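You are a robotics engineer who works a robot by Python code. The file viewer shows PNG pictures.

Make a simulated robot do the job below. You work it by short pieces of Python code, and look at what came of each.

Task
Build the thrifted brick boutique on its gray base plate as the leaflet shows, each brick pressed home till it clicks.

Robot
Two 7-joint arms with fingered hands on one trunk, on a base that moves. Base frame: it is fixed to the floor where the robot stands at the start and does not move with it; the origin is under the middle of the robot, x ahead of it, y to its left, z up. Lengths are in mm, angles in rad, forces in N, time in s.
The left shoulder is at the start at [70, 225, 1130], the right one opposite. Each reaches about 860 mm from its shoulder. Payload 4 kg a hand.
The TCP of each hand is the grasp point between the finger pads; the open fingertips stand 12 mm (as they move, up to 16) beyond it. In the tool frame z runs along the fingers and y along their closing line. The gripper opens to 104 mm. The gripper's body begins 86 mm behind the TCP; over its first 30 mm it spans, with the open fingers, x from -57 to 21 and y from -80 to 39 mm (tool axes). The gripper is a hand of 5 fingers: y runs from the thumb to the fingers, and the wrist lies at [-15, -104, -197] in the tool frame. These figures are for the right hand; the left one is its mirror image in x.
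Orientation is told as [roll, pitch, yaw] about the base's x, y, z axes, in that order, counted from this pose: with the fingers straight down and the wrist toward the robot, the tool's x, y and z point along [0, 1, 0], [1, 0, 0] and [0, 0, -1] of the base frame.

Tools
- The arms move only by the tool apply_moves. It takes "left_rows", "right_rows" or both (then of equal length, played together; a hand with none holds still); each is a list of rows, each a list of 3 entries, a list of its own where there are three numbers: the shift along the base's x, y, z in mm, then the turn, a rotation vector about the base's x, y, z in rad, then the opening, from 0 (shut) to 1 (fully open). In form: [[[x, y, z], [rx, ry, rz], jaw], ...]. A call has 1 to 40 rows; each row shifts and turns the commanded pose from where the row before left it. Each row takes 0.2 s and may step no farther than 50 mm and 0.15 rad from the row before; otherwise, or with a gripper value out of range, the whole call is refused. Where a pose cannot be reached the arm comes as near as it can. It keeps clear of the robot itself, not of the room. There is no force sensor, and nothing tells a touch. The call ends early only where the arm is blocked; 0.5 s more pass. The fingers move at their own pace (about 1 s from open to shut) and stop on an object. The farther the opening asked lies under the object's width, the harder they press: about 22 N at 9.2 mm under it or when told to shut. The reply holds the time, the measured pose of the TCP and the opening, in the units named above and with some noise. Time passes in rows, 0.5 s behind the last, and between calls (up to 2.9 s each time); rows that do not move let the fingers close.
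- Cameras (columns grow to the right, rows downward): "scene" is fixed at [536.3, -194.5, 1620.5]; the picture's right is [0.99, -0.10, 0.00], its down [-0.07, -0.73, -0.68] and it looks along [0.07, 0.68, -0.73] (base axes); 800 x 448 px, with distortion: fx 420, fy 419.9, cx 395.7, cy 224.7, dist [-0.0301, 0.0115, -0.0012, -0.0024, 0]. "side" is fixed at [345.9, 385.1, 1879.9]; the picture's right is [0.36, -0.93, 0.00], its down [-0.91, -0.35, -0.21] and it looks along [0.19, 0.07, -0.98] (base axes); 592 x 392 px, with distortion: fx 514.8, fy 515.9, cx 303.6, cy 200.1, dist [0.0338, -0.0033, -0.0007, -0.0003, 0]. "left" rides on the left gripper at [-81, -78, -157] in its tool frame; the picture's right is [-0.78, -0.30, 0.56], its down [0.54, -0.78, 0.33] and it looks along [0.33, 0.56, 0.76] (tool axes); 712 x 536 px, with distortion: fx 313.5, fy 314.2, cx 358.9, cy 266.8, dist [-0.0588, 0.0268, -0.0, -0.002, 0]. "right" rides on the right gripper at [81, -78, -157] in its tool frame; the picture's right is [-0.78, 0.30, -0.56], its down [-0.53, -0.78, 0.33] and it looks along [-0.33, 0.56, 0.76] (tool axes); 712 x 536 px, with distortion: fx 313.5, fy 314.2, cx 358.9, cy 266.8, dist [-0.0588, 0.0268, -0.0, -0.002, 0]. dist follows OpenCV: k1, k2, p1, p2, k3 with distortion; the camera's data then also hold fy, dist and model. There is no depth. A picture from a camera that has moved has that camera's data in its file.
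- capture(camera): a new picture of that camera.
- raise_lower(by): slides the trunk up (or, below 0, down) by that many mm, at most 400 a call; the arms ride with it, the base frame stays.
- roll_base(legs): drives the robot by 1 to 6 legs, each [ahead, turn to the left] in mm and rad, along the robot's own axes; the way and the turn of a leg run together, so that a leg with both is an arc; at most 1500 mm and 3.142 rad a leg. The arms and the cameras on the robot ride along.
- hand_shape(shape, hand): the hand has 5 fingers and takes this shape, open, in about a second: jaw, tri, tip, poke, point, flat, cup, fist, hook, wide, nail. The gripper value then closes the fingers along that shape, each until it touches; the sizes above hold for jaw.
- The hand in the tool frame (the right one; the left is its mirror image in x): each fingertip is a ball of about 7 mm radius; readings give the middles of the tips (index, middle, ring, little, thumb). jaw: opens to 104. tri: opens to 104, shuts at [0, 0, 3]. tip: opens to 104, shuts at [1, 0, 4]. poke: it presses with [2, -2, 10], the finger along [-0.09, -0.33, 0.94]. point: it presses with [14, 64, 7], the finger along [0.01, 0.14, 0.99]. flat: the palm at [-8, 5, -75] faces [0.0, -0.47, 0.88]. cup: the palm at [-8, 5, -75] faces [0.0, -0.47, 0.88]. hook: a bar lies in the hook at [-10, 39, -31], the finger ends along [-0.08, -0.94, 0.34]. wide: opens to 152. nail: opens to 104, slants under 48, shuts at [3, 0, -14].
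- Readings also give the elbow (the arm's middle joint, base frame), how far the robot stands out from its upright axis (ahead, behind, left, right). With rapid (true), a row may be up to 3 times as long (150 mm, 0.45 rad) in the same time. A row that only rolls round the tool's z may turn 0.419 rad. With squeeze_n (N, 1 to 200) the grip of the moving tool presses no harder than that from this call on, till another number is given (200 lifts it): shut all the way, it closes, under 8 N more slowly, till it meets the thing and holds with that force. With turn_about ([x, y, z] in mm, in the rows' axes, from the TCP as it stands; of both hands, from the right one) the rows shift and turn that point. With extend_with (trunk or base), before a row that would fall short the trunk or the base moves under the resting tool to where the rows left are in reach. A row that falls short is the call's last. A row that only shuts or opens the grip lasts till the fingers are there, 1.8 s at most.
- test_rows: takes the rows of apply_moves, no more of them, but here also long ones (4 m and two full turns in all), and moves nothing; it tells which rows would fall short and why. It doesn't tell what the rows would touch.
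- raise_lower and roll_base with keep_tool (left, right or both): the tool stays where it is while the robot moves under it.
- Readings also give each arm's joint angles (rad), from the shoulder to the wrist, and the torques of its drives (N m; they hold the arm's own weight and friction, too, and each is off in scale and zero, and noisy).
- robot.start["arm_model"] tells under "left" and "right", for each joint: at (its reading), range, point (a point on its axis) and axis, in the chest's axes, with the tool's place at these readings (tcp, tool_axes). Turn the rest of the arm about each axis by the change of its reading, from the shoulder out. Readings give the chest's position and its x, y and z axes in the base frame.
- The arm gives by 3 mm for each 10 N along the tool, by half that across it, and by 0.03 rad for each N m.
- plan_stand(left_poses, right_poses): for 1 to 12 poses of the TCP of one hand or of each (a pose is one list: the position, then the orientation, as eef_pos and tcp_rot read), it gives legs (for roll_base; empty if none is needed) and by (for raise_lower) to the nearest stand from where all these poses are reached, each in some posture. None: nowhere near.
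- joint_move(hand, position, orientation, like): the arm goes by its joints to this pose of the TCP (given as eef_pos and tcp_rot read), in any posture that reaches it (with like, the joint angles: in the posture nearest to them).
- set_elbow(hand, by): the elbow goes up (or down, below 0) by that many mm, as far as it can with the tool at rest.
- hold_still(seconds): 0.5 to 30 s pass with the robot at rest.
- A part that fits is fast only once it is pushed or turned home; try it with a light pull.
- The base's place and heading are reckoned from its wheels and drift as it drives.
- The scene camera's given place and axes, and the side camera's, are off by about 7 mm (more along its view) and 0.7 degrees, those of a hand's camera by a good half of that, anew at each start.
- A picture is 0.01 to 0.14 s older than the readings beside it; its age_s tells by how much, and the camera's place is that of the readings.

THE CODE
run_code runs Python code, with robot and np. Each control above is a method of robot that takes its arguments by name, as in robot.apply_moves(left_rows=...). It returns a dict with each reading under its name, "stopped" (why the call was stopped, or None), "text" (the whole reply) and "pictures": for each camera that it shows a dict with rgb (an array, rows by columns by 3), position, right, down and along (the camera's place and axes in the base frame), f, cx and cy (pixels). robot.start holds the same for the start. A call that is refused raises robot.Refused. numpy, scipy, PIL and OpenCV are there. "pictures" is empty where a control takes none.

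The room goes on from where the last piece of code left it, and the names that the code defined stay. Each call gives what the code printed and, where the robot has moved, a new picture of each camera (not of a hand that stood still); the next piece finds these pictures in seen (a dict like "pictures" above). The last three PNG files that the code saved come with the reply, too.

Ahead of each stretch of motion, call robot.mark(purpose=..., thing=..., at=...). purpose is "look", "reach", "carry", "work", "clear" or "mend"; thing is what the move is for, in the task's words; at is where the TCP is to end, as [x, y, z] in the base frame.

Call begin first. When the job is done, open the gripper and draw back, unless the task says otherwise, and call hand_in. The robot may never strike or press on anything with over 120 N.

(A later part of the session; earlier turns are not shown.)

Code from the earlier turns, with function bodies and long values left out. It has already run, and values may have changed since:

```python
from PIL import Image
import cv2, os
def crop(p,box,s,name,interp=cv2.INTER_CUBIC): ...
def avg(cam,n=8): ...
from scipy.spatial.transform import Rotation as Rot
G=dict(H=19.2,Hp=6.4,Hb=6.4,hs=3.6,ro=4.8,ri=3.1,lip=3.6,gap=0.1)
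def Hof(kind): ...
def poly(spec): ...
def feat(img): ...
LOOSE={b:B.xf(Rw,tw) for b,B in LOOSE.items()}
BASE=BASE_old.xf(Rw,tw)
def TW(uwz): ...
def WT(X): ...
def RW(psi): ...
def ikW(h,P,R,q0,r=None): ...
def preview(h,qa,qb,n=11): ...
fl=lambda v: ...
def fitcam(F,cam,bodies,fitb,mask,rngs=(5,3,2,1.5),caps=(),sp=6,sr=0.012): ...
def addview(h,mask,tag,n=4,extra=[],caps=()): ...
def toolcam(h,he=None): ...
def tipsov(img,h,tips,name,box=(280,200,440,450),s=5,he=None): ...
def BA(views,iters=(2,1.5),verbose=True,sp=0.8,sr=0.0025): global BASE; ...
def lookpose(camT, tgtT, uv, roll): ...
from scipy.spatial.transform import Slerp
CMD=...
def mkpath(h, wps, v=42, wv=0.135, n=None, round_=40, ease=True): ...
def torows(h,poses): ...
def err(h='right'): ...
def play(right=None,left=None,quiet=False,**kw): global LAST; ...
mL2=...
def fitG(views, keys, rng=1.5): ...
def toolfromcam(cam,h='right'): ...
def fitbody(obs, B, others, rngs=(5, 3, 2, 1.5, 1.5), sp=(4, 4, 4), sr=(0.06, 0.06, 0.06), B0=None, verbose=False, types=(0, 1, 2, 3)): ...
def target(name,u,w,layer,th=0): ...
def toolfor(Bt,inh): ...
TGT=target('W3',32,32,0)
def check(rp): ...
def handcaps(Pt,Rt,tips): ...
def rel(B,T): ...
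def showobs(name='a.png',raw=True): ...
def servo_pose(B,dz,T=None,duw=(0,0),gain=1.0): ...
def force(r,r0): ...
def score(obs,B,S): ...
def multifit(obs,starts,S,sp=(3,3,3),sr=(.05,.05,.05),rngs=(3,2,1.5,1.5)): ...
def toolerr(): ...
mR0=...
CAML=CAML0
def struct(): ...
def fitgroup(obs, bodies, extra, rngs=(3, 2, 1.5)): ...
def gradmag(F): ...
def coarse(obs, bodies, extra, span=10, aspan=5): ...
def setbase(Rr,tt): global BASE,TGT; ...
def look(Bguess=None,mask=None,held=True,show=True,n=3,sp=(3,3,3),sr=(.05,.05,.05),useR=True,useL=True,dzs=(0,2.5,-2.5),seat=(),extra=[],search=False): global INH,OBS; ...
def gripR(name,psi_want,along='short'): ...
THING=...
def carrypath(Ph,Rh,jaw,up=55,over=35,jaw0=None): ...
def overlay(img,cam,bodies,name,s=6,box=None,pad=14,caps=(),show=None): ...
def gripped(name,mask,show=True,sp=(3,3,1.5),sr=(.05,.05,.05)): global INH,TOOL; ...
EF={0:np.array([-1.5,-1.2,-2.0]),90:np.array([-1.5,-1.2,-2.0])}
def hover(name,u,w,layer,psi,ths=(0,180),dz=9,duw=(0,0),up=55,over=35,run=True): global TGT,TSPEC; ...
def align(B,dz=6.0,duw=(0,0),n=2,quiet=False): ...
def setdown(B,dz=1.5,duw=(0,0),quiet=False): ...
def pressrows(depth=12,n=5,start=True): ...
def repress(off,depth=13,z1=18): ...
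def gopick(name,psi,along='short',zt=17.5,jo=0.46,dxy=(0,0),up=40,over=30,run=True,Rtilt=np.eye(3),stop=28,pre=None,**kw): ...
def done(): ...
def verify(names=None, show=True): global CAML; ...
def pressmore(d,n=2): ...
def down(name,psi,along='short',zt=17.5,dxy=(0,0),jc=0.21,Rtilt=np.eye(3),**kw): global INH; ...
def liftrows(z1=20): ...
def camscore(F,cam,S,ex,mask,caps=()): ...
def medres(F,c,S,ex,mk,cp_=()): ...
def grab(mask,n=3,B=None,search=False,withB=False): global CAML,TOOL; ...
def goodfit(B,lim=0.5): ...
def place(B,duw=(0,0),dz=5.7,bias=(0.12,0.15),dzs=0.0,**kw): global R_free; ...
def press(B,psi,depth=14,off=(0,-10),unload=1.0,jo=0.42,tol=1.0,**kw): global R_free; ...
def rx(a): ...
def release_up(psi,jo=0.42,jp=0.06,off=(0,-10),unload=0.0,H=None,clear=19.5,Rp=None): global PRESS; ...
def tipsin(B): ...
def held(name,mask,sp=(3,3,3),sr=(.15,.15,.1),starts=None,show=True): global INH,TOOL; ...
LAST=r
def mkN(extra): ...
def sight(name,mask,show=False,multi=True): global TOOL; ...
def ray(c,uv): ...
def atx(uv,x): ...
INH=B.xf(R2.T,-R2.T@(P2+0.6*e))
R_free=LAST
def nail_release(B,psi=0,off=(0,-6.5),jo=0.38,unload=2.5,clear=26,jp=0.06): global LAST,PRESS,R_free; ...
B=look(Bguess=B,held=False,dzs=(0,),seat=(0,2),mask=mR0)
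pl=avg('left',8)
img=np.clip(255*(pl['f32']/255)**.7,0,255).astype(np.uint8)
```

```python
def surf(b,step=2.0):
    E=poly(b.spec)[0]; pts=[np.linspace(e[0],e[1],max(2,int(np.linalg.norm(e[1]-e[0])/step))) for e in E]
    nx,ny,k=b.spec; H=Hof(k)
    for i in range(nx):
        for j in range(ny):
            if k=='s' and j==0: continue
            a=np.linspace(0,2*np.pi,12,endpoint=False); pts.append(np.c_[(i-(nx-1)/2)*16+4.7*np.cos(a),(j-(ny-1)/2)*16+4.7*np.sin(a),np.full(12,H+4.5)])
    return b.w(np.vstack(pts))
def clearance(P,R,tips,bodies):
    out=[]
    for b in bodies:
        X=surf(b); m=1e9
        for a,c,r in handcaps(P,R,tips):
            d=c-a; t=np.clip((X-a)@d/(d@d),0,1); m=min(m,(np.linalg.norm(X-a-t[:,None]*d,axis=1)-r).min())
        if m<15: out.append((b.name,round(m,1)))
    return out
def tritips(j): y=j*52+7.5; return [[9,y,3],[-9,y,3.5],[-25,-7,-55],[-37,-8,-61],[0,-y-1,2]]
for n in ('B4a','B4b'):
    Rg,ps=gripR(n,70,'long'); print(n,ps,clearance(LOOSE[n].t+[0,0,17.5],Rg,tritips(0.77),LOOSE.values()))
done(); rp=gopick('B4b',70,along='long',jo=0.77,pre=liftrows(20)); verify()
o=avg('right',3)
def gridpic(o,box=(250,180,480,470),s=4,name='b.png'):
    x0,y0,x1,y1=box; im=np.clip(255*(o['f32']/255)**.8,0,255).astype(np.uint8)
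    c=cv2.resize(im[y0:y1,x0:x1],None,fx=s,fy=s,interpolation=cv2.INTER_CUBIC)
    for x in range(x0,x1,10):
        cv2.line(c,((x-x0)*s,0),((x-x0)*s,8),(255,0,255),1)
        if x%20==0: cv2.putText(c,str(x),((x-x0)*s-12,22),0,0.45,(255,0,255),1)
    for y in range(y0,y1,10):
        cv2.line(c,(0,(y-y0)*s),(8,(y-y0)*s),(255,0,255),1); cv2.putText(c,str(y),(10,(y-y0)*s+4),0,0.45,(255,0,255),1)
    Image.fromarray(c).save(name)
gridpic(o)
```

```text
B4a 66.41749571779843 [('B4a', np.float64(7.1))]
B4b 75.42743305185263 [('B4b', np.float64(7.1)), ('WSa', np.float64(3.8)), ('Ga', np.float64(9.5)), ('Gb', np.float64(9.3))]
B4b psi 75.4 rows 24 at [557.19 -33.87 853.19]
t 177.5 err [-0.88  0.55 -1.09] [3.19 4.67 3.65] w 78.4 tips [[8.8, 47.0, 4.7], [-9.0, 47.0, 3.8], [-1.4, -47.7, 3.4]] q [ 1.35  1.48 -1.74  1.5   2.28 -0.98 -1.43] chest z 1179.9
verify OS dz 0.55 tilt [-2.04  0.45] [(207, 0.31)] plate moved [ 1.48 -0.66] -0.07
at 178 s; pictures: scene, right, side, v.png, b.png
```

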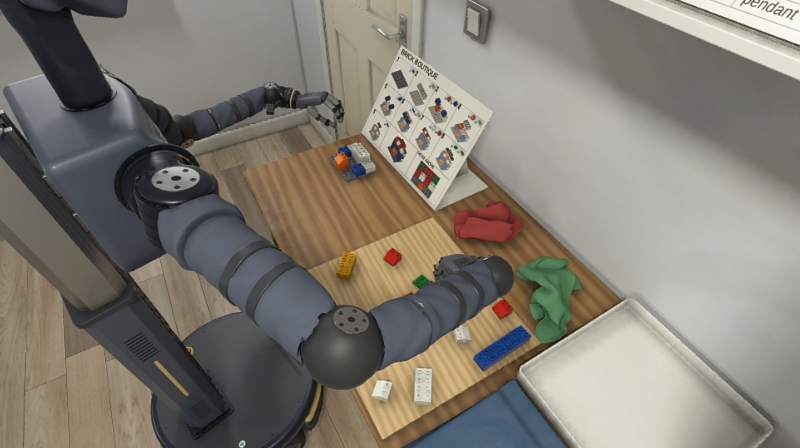

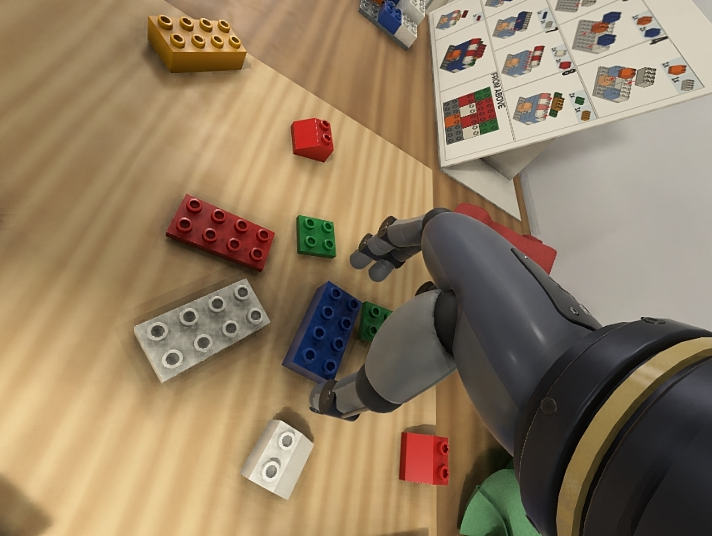

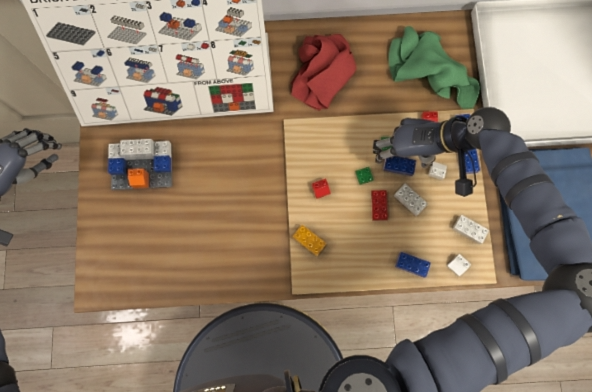

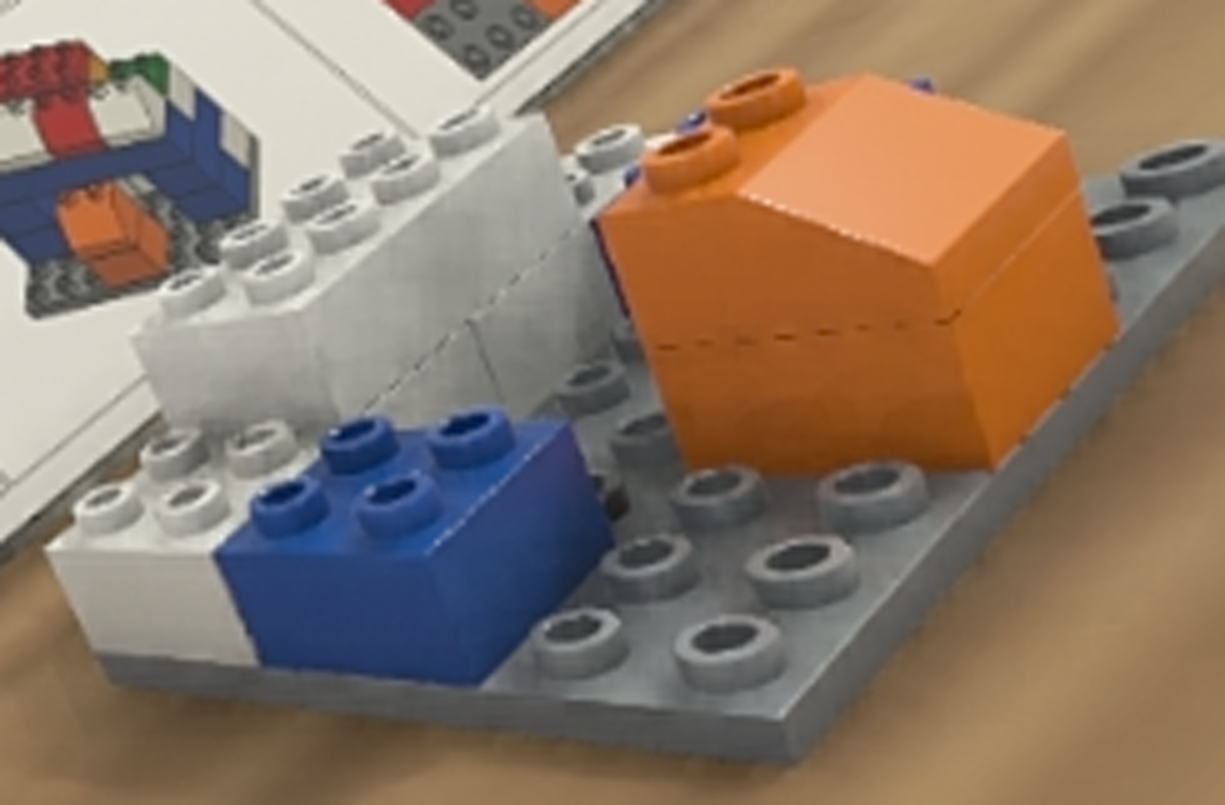

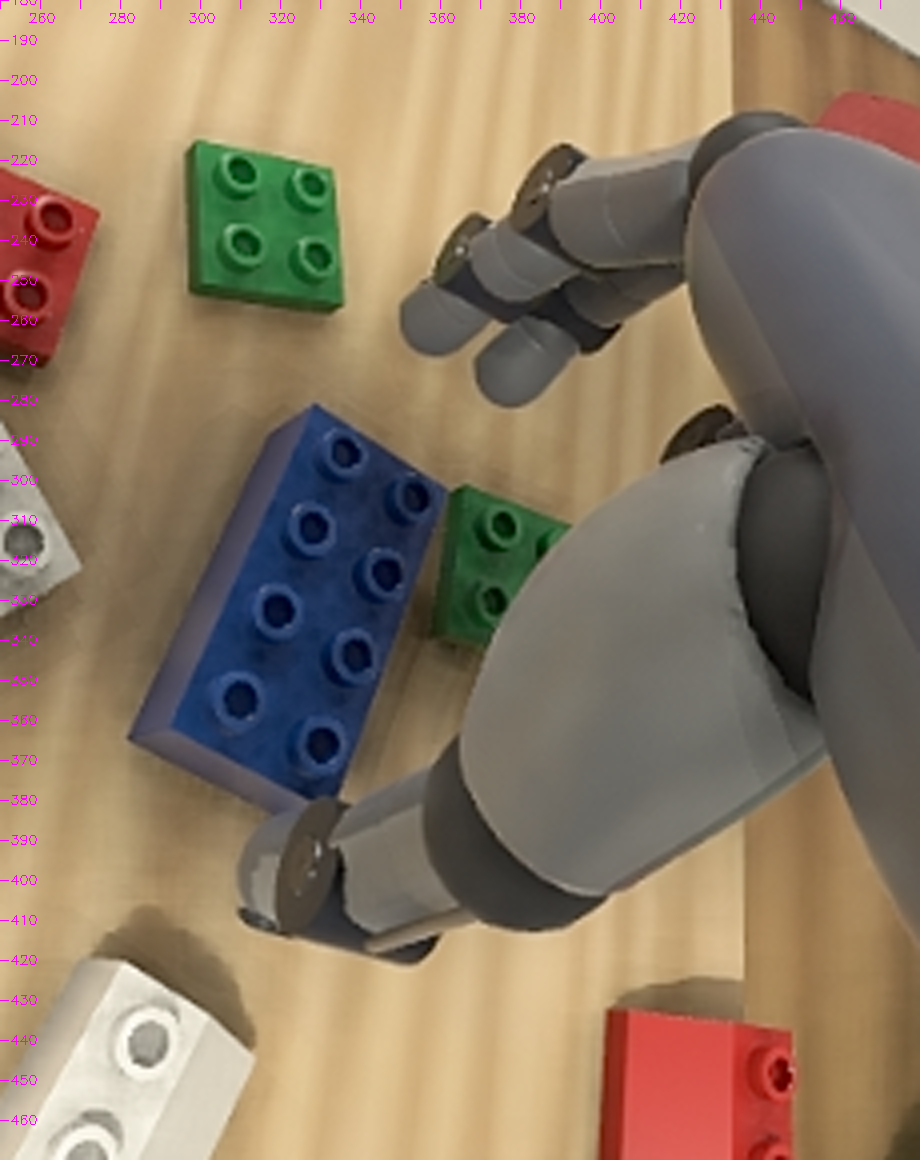

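```python
mR77=mkN([[(430,208),(395,213),(386,215),(376,232),(364,232),(357,248),(348,256),(350,268),(366,272),(368,281),(380,284),(396,271),(407,261),(424,254),(430,280),(414,292),(392,309),(372,335),(363,362),(336,377),(318,379),(307,396),(309,413),(352,424),(366,414),(390,414),(430,386)]])
B=sight('B4b',mR77,show=True)
```

```text
B4b shift [-0.03  0.36 -0.  ] -0.11 [(457, 0.16)] tool-cmd [1.41 0.94 0.14]
at 178 s; pictures: a.png
```

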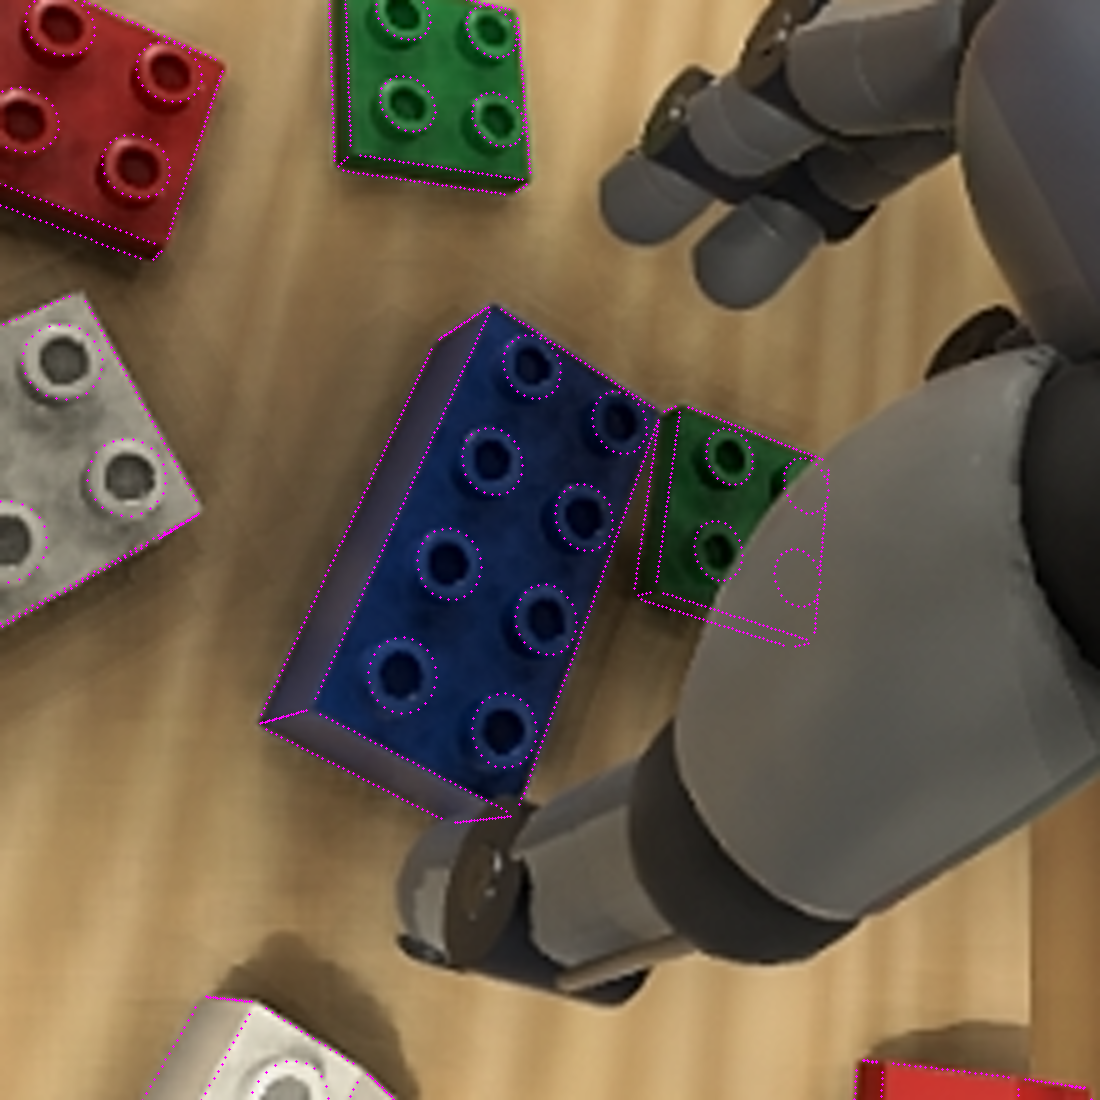

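```python
pl=avg('left',6); Fl=feat(pl['f32']); S=struct(); b=[x for x in S if x.name=='OS'][0]
for lip in (6.2,6.8,7.2,7.6,8.0):
    G['lip']=lip
    Bq=fitbody([(Fl,CAML,mL2,())],b,[x for x in S if x is not b],rngs=(2.5,1.5,1.2),sp=(.15,.15,3),sr=(.05,.05,.003)); d,a=rel(Bq,b); print(lip,d,a,Bq.q)
G['lip']=6.2
down('B4b',70,along='long',jc=0.52)
mR62=mkN([[(430,208),(393,216),(384,220),(373,238),(361,240),(353,256),(344,266),(346,279),(362,283),(364,291),(377,293),(394,277),(407,266),(424,256),(430,280),(414,292),(392,309),(372,335),(364,357),(338,367),(322,369),(311,386),(312,405),(354,418),(368,410),(392,412),(430,386)]])
B=gripped('B4b',mR62)
```

```text
6.2 [ 0.11 -0.12  0.55] [-2.05  0.46  0.03] [(207, 0.31)]
6.8 [ 0.08 -0.04  0.38] [-0.75  0.29  0.04] [(210, 0.29)]
7.2 [0.03 0.01 0.29] [-0.05  0.27  0.02] [(214, 0.22)]
7.6 [-0.02  0.05  0.19] [ 0.62  0.25 -0.  ] [(214, 0.3)]
8.0 [-0.06  0.12  0.09] [ 1.39  0.26 -0.01] [(216, 0.23)]
t 179.7 err [ 0.8   1.66 -1.  ] [1.6  2.33 5.56] w 57.3 tips [[9.0, 36.2, 3.5], [-9.0, 35.9, 4.0], [0.4, -37.6, 3.3]] q [ 1.29  1.45 -1.75  1.46  2.33 -0.92 -1.5 ] chest z 1179.9
gripped B4b t=[ 1.18  1.52 16.58] rpy=[178.81   0.55  89.77] [(351, 0.2)] lift -0.28 tilt [-0.85 -0.62]
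at 180 s; pictures: scene, right, side, a.png
```

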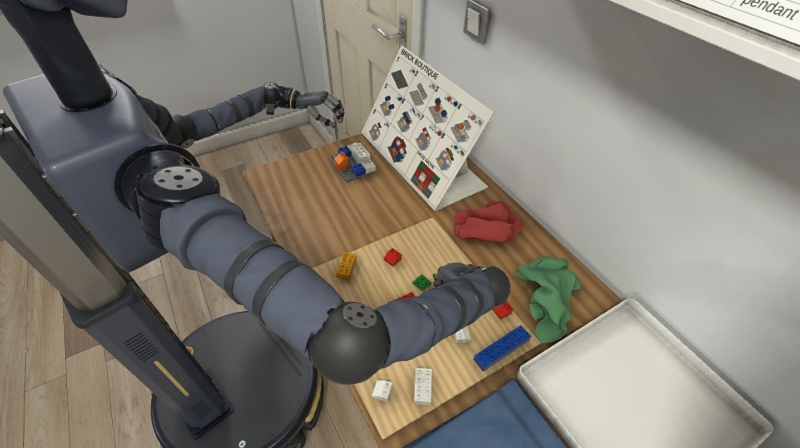

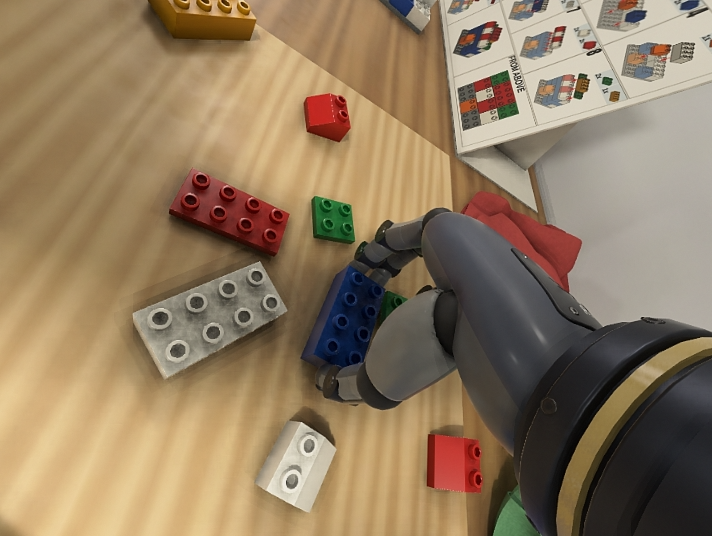

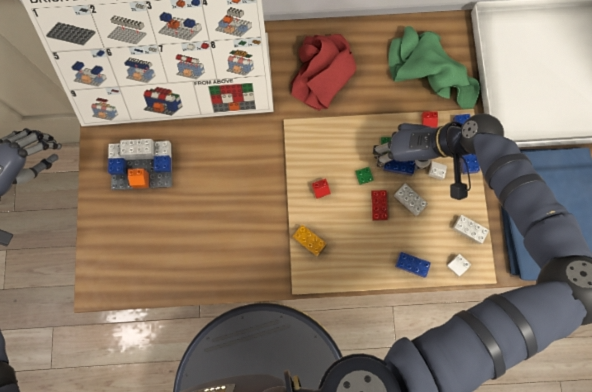

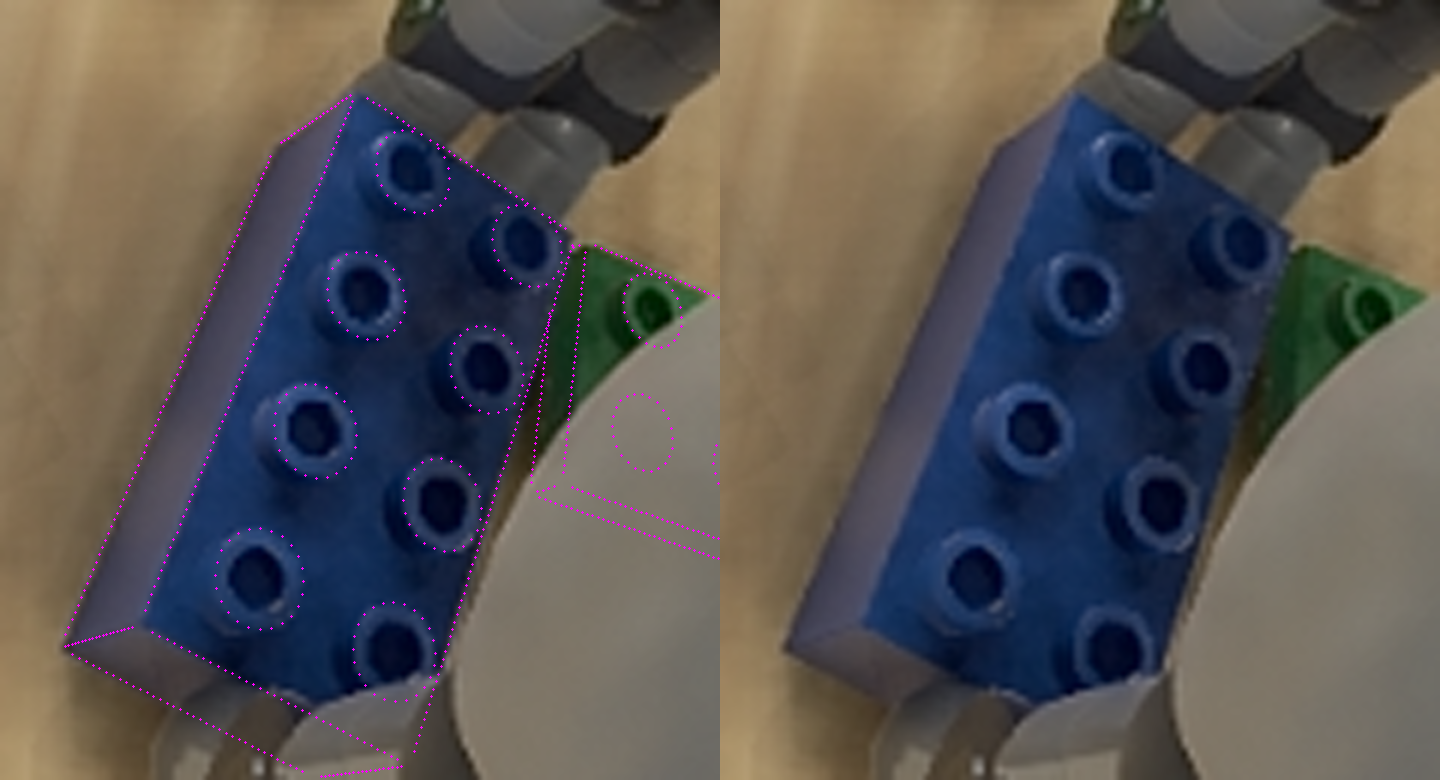

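```python
G['lip']=7.2; MASK=mR62
INH.t=INH.t+np.array([0.3,-1.2,-0.4])
rp=hover('B4b',48,16,1,0,ths=(90,270),dz=9,duw=(4,0),up=55,over=35)
R_free=LAST; B=look()
```

```text
('B4b', 48, 16, 1, 90) rot from nominal 1.3 rows 17
t 183.6 err [-0.36  1.6   0.06] [ 1.4  -2.28  6.13] w 57.6 tips [[9.0, 36.2, 3.5], [-9.0, 35.9, 4.0], [-0.1, -38.8, 3.0]] q [ 1.31  0.21 -1.64  1.48  0.68 -1.4   1.62] chest z 1180.3
plate moved [ 0.35 -0.  ] -0.01 fitR (1781, 0.3) fitL (1422, 0.36)
B4b off uwz [ 3.15 -0.46  9.38] rot [-1.23  1.23  0.17] fit [(350, 0.27), (292, 0.31)] | tool-cmd [-2.15 -1.05 -2.05] [ 0.09 -0.1   0.4 ] inh [ 1.87 -0.41 15.47] [-179.86   -0.76   90.02]
at 184 s; pictures: scene, right, side, a.png
```

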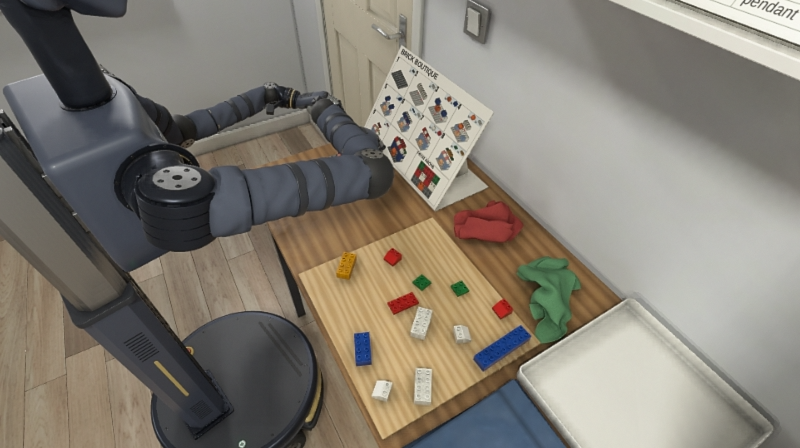

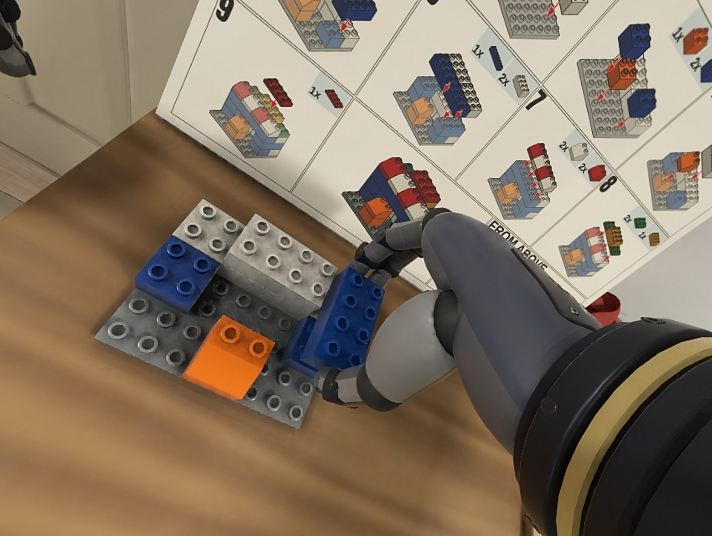

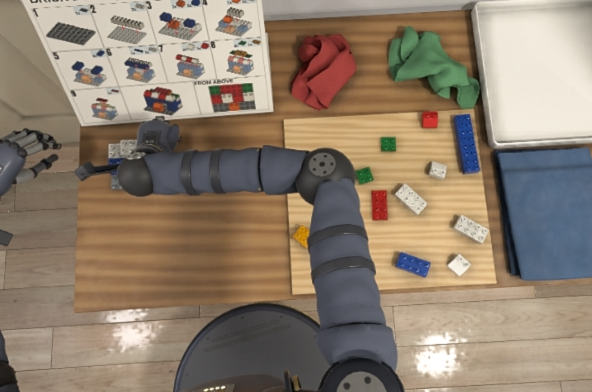

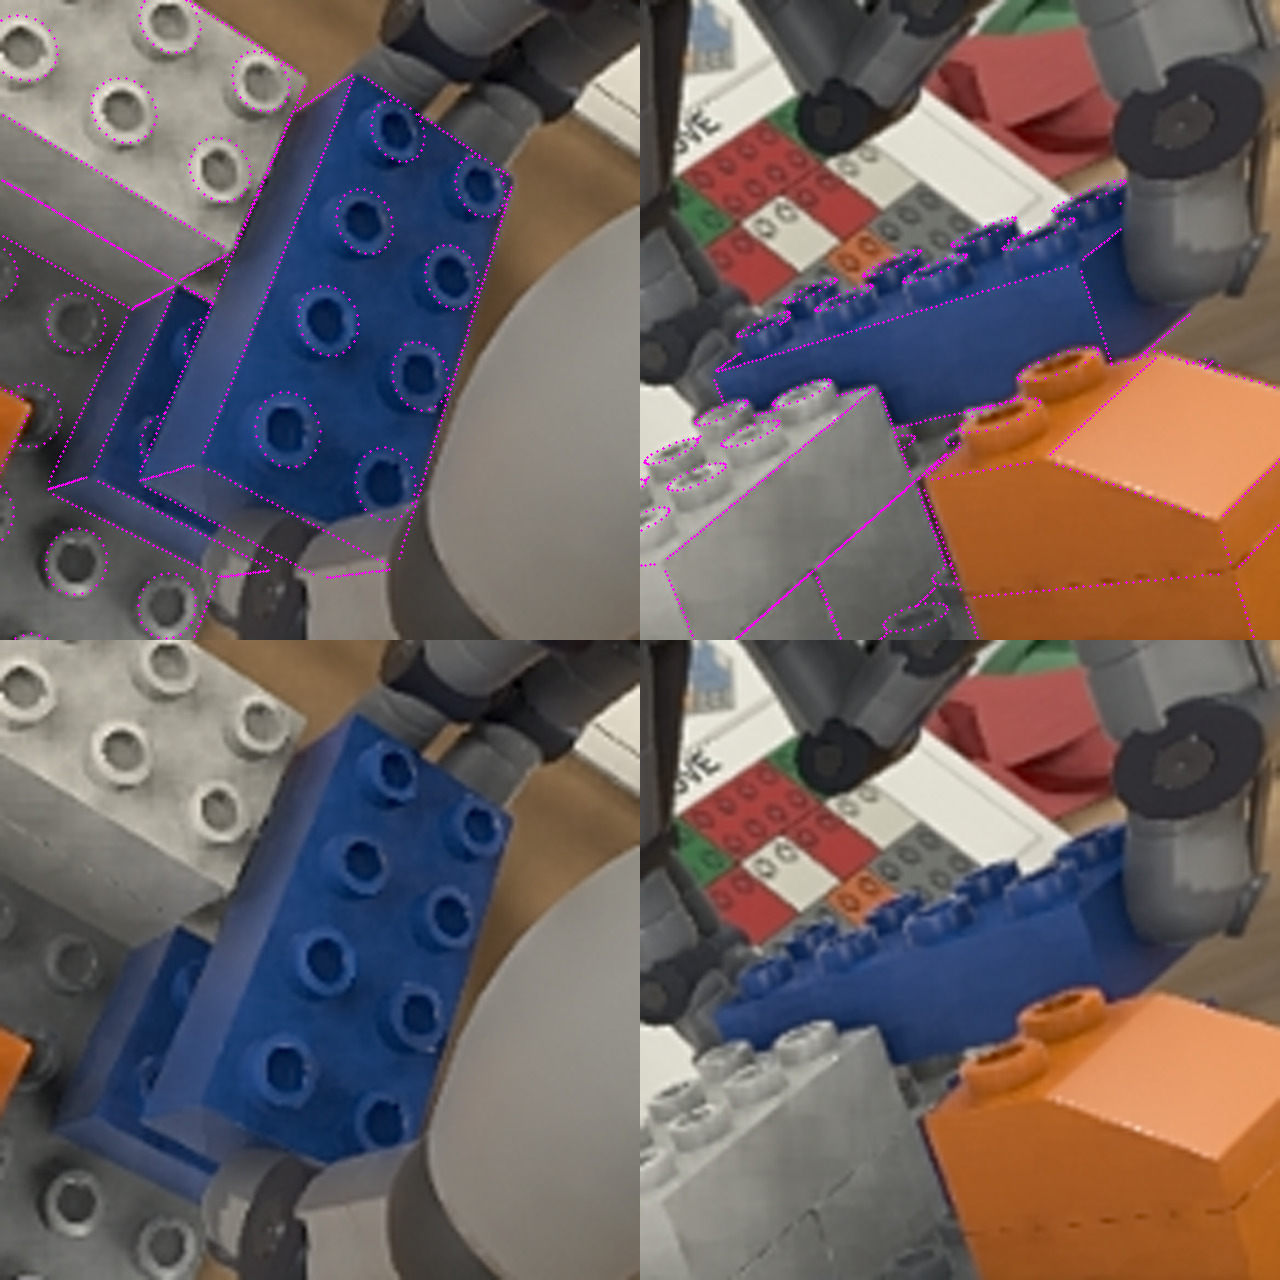

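```python
B=place(B,duw=(0.1,0))
```

```text
plate moved [0.08 0.03] 0.00 fitR (1708, 0.32) fitL (1398, 0.36)
B4b off uwz [0.68 0.87 6.14] rot [-0.16 -0.18 -0.1 ] fit [(316, 0.29), (262, 0.32)] | tool-cmd [-1.54 -0.2  -1.83] [-0.07 -0.1   0.13] inh [ 1.95 -0.49 15.24] [179.96  -0.77  89.85]
t 185.2 err [-0.33  1.89  1.63] [0.2  0.82 2.41] w 57.6 tips [[9.0, 36.2, 3.5], [-9.0, 35.9, 4.0], [-0.1, -38.8, 3.0]] q [ 1.3   0.18 -1.66  1.46  0.65 -1.41  1.63] chest z 1181.3
force [-0.95  0.82 -6.92]
plate moved [-0.57 -0.23] -0.09 fitR (1697, 0.31) fitL (1389, 0.34)
B4b off uwz [ 0.23 -0.04  3.29] rot [-0.3  -0.2   0.13] fit [(304, 0.2), (245, 0.29)] | tool-cmd [-2.27 -0.72  1.38] [-0.16 -0.09  0.11] inh [ 1.66 -0.44 15.16] [179.75  -0.98  89.79]
at 185 s; pictures: scene, right, side, a.png
```

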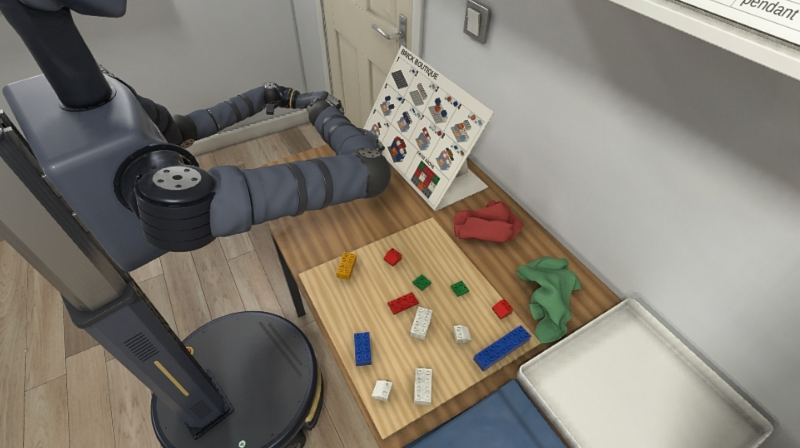

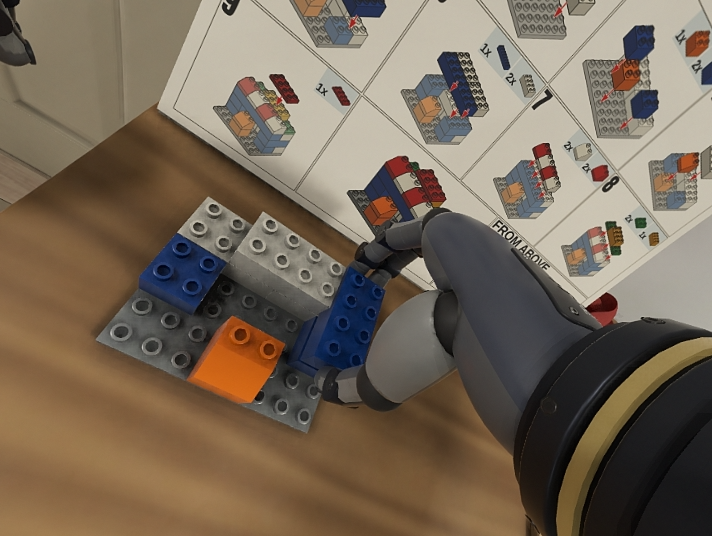

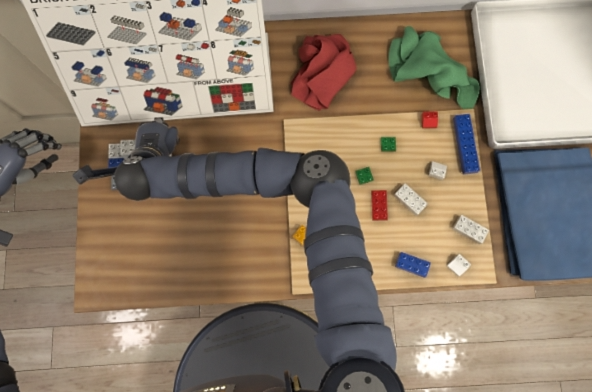

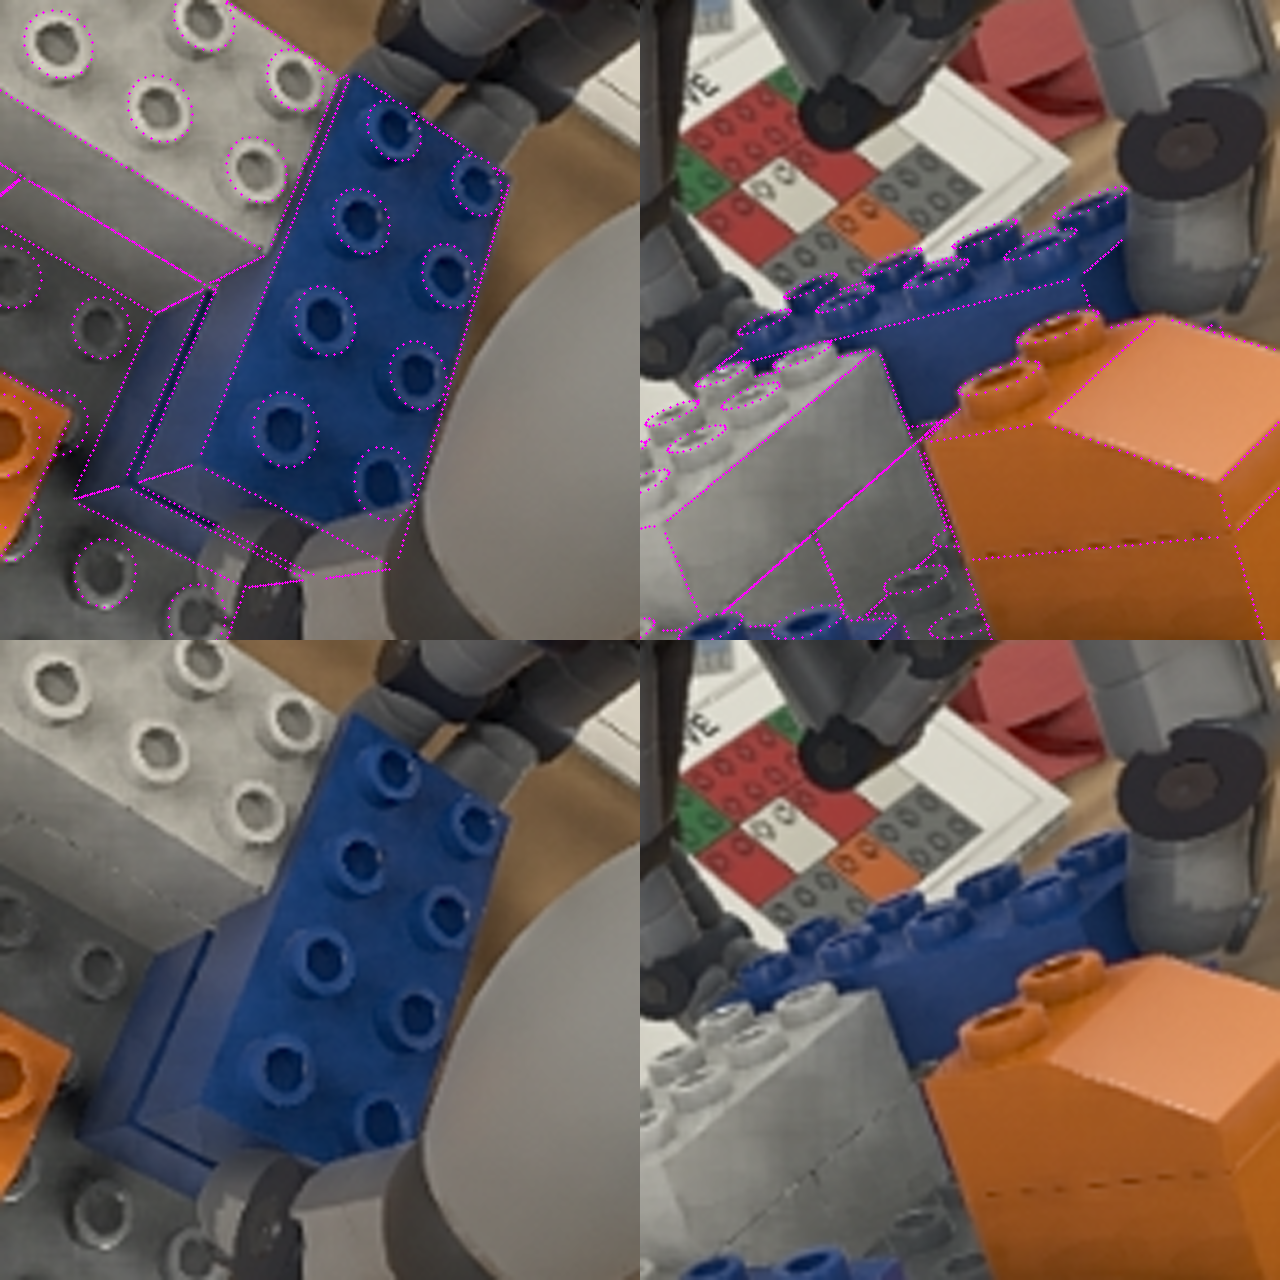

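```python
B=press(B,0,depth=21,unload=2.5,jo=0.71)
```

```text
plate moved [ 0.47 -0.02] -0.03 fitR (1776, 0.27) fitL (1405, 0.33)
B4b off uwz [-0.4   0.09  3.49] rot [-0.18 -0.21  1.41] fit [(166, 0.4), (260, 0.38)] | tool-cmd [-1.56 -1.34 -2.39] [ 0.1  -0.07 -0.14]
t 188.5 err [-0.66  7.08 18.21] [ 24.21 -16.24   7.22] w 8.1 tips [[8.2, 7.1, 1.3], [-8.3, 6.9, 1.3], [0.7, -7.5, 1.0]] q [ 1.32  0.2  -1.65  1.52  0.65 -1.44  1.65] chest z 1181.5
force [  6.01  -1.98 -31.21]
plate moved [-1.95  0.68] 0.00 fitR (1697, 0.29) fitL (1404, 0.32)
B4b off uwz [-0.14  0.16  0.05] rot [-0.18  0.38  0.49] fit [(134, 0.22), (184, 0.36)] | tool-cmd [-9.89  1.51 17.47] [1.36 0.79 0.51]
tool-top [-0.99  0.51  9.17]
at 189 s; pictures: scene, right, side, a.png
```

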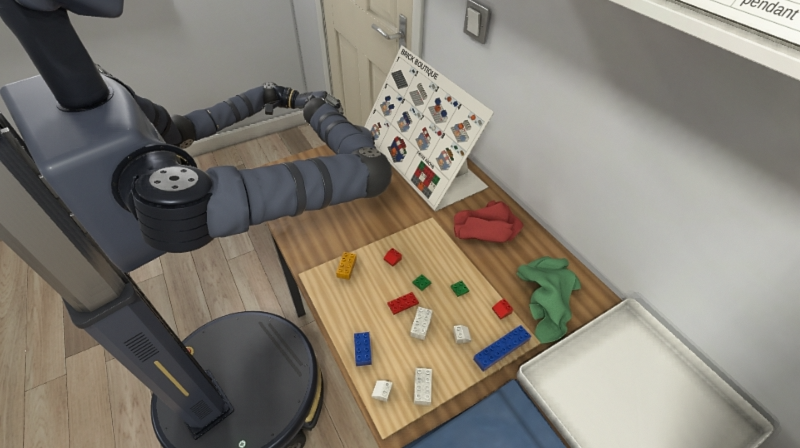

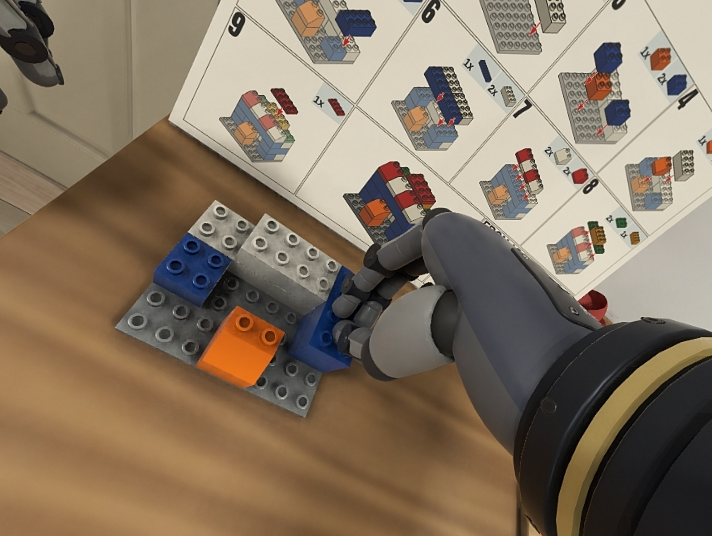

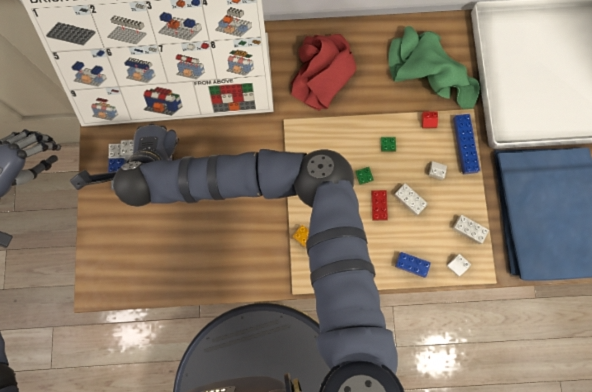

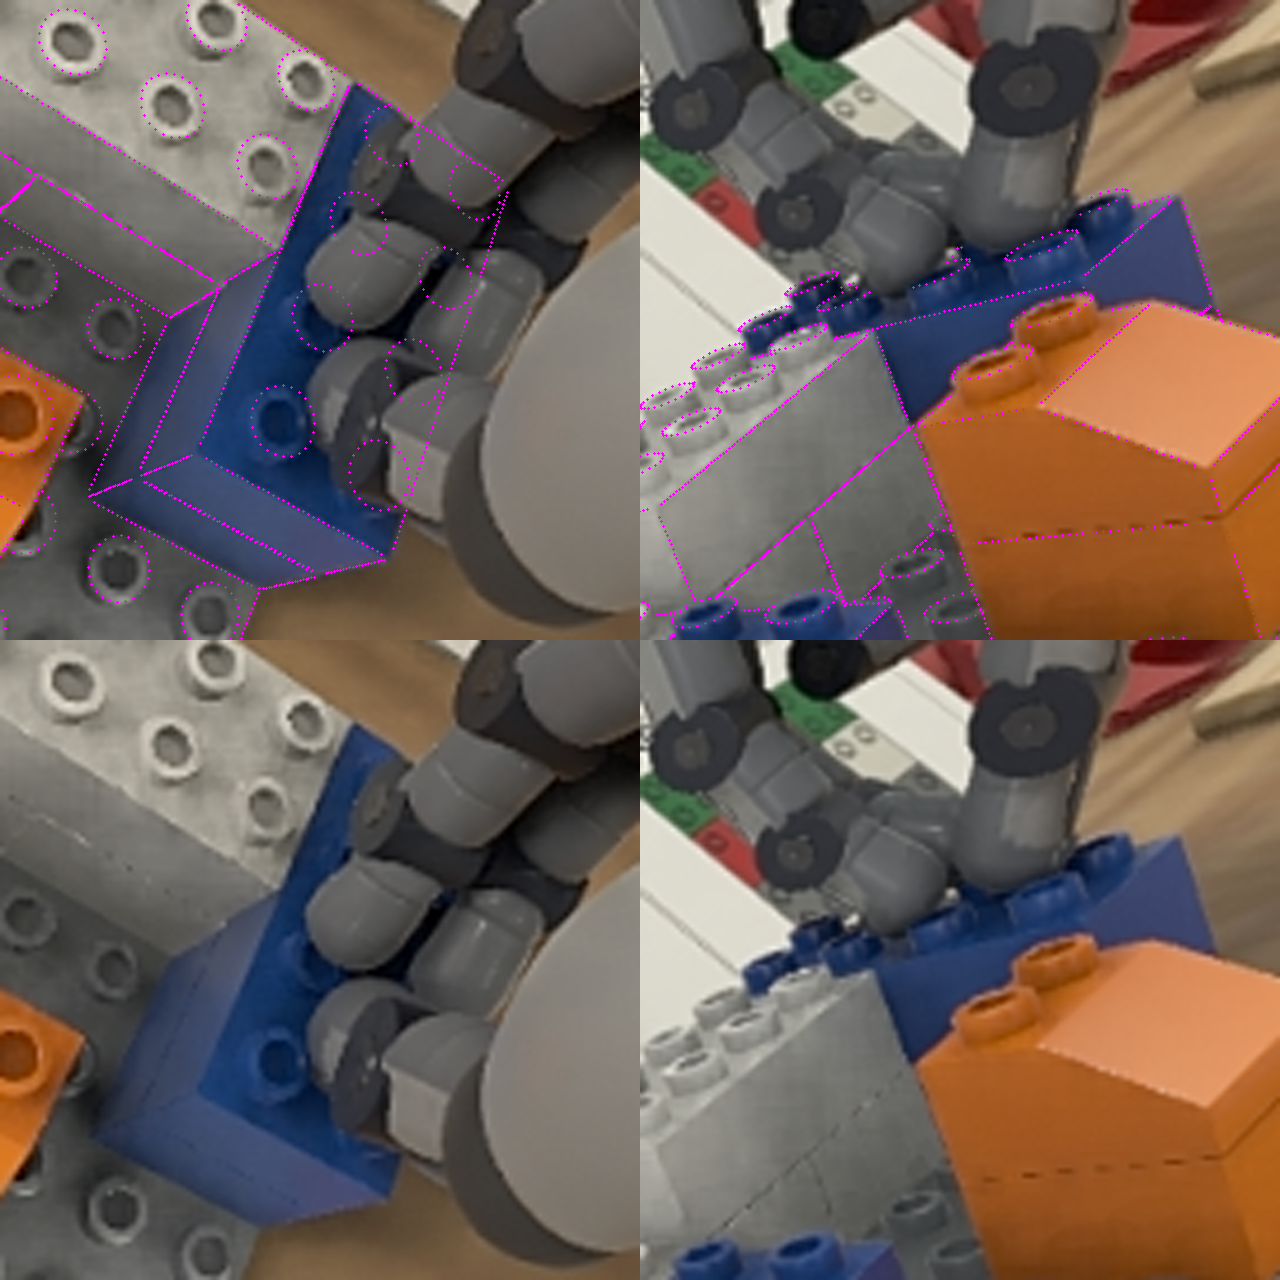

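```python
done(); rp=gopick('B4a',70,along='long',jo=0.77,pre=liftrows(20)); verify()
B=sight('B4a',mR77,show=True)
```

```text
B4a psi 66.6 rows 24 at [ 564.25 -244.79  853.19]
t 193.7 err [ 2.    0.59 -1.29] [-4.   -0.12  4.89] w 80.5 tips [[8.7, 47.4, 4.4], [-9.4, 47.5, 4.2], [-0.3, -48.8, 3.4]] q [ 1.46  2.15 -1.98  2.14  2.04 -0.82 -1.34] chest z 1181.0
verify B4b dz -0.03 tilt [ 0.05 -0.08] [(266, 0.26)] plate moved [ 2.38 -0.81] -0.08
B4a shift [ 0.14 -0.08 -0.  ] 0.25 [(462, 0.17)] tool-cmd [ 2.31 -1.59  0.45]
at 194 s; pictures: scene, right, side, v.png, a.png
```

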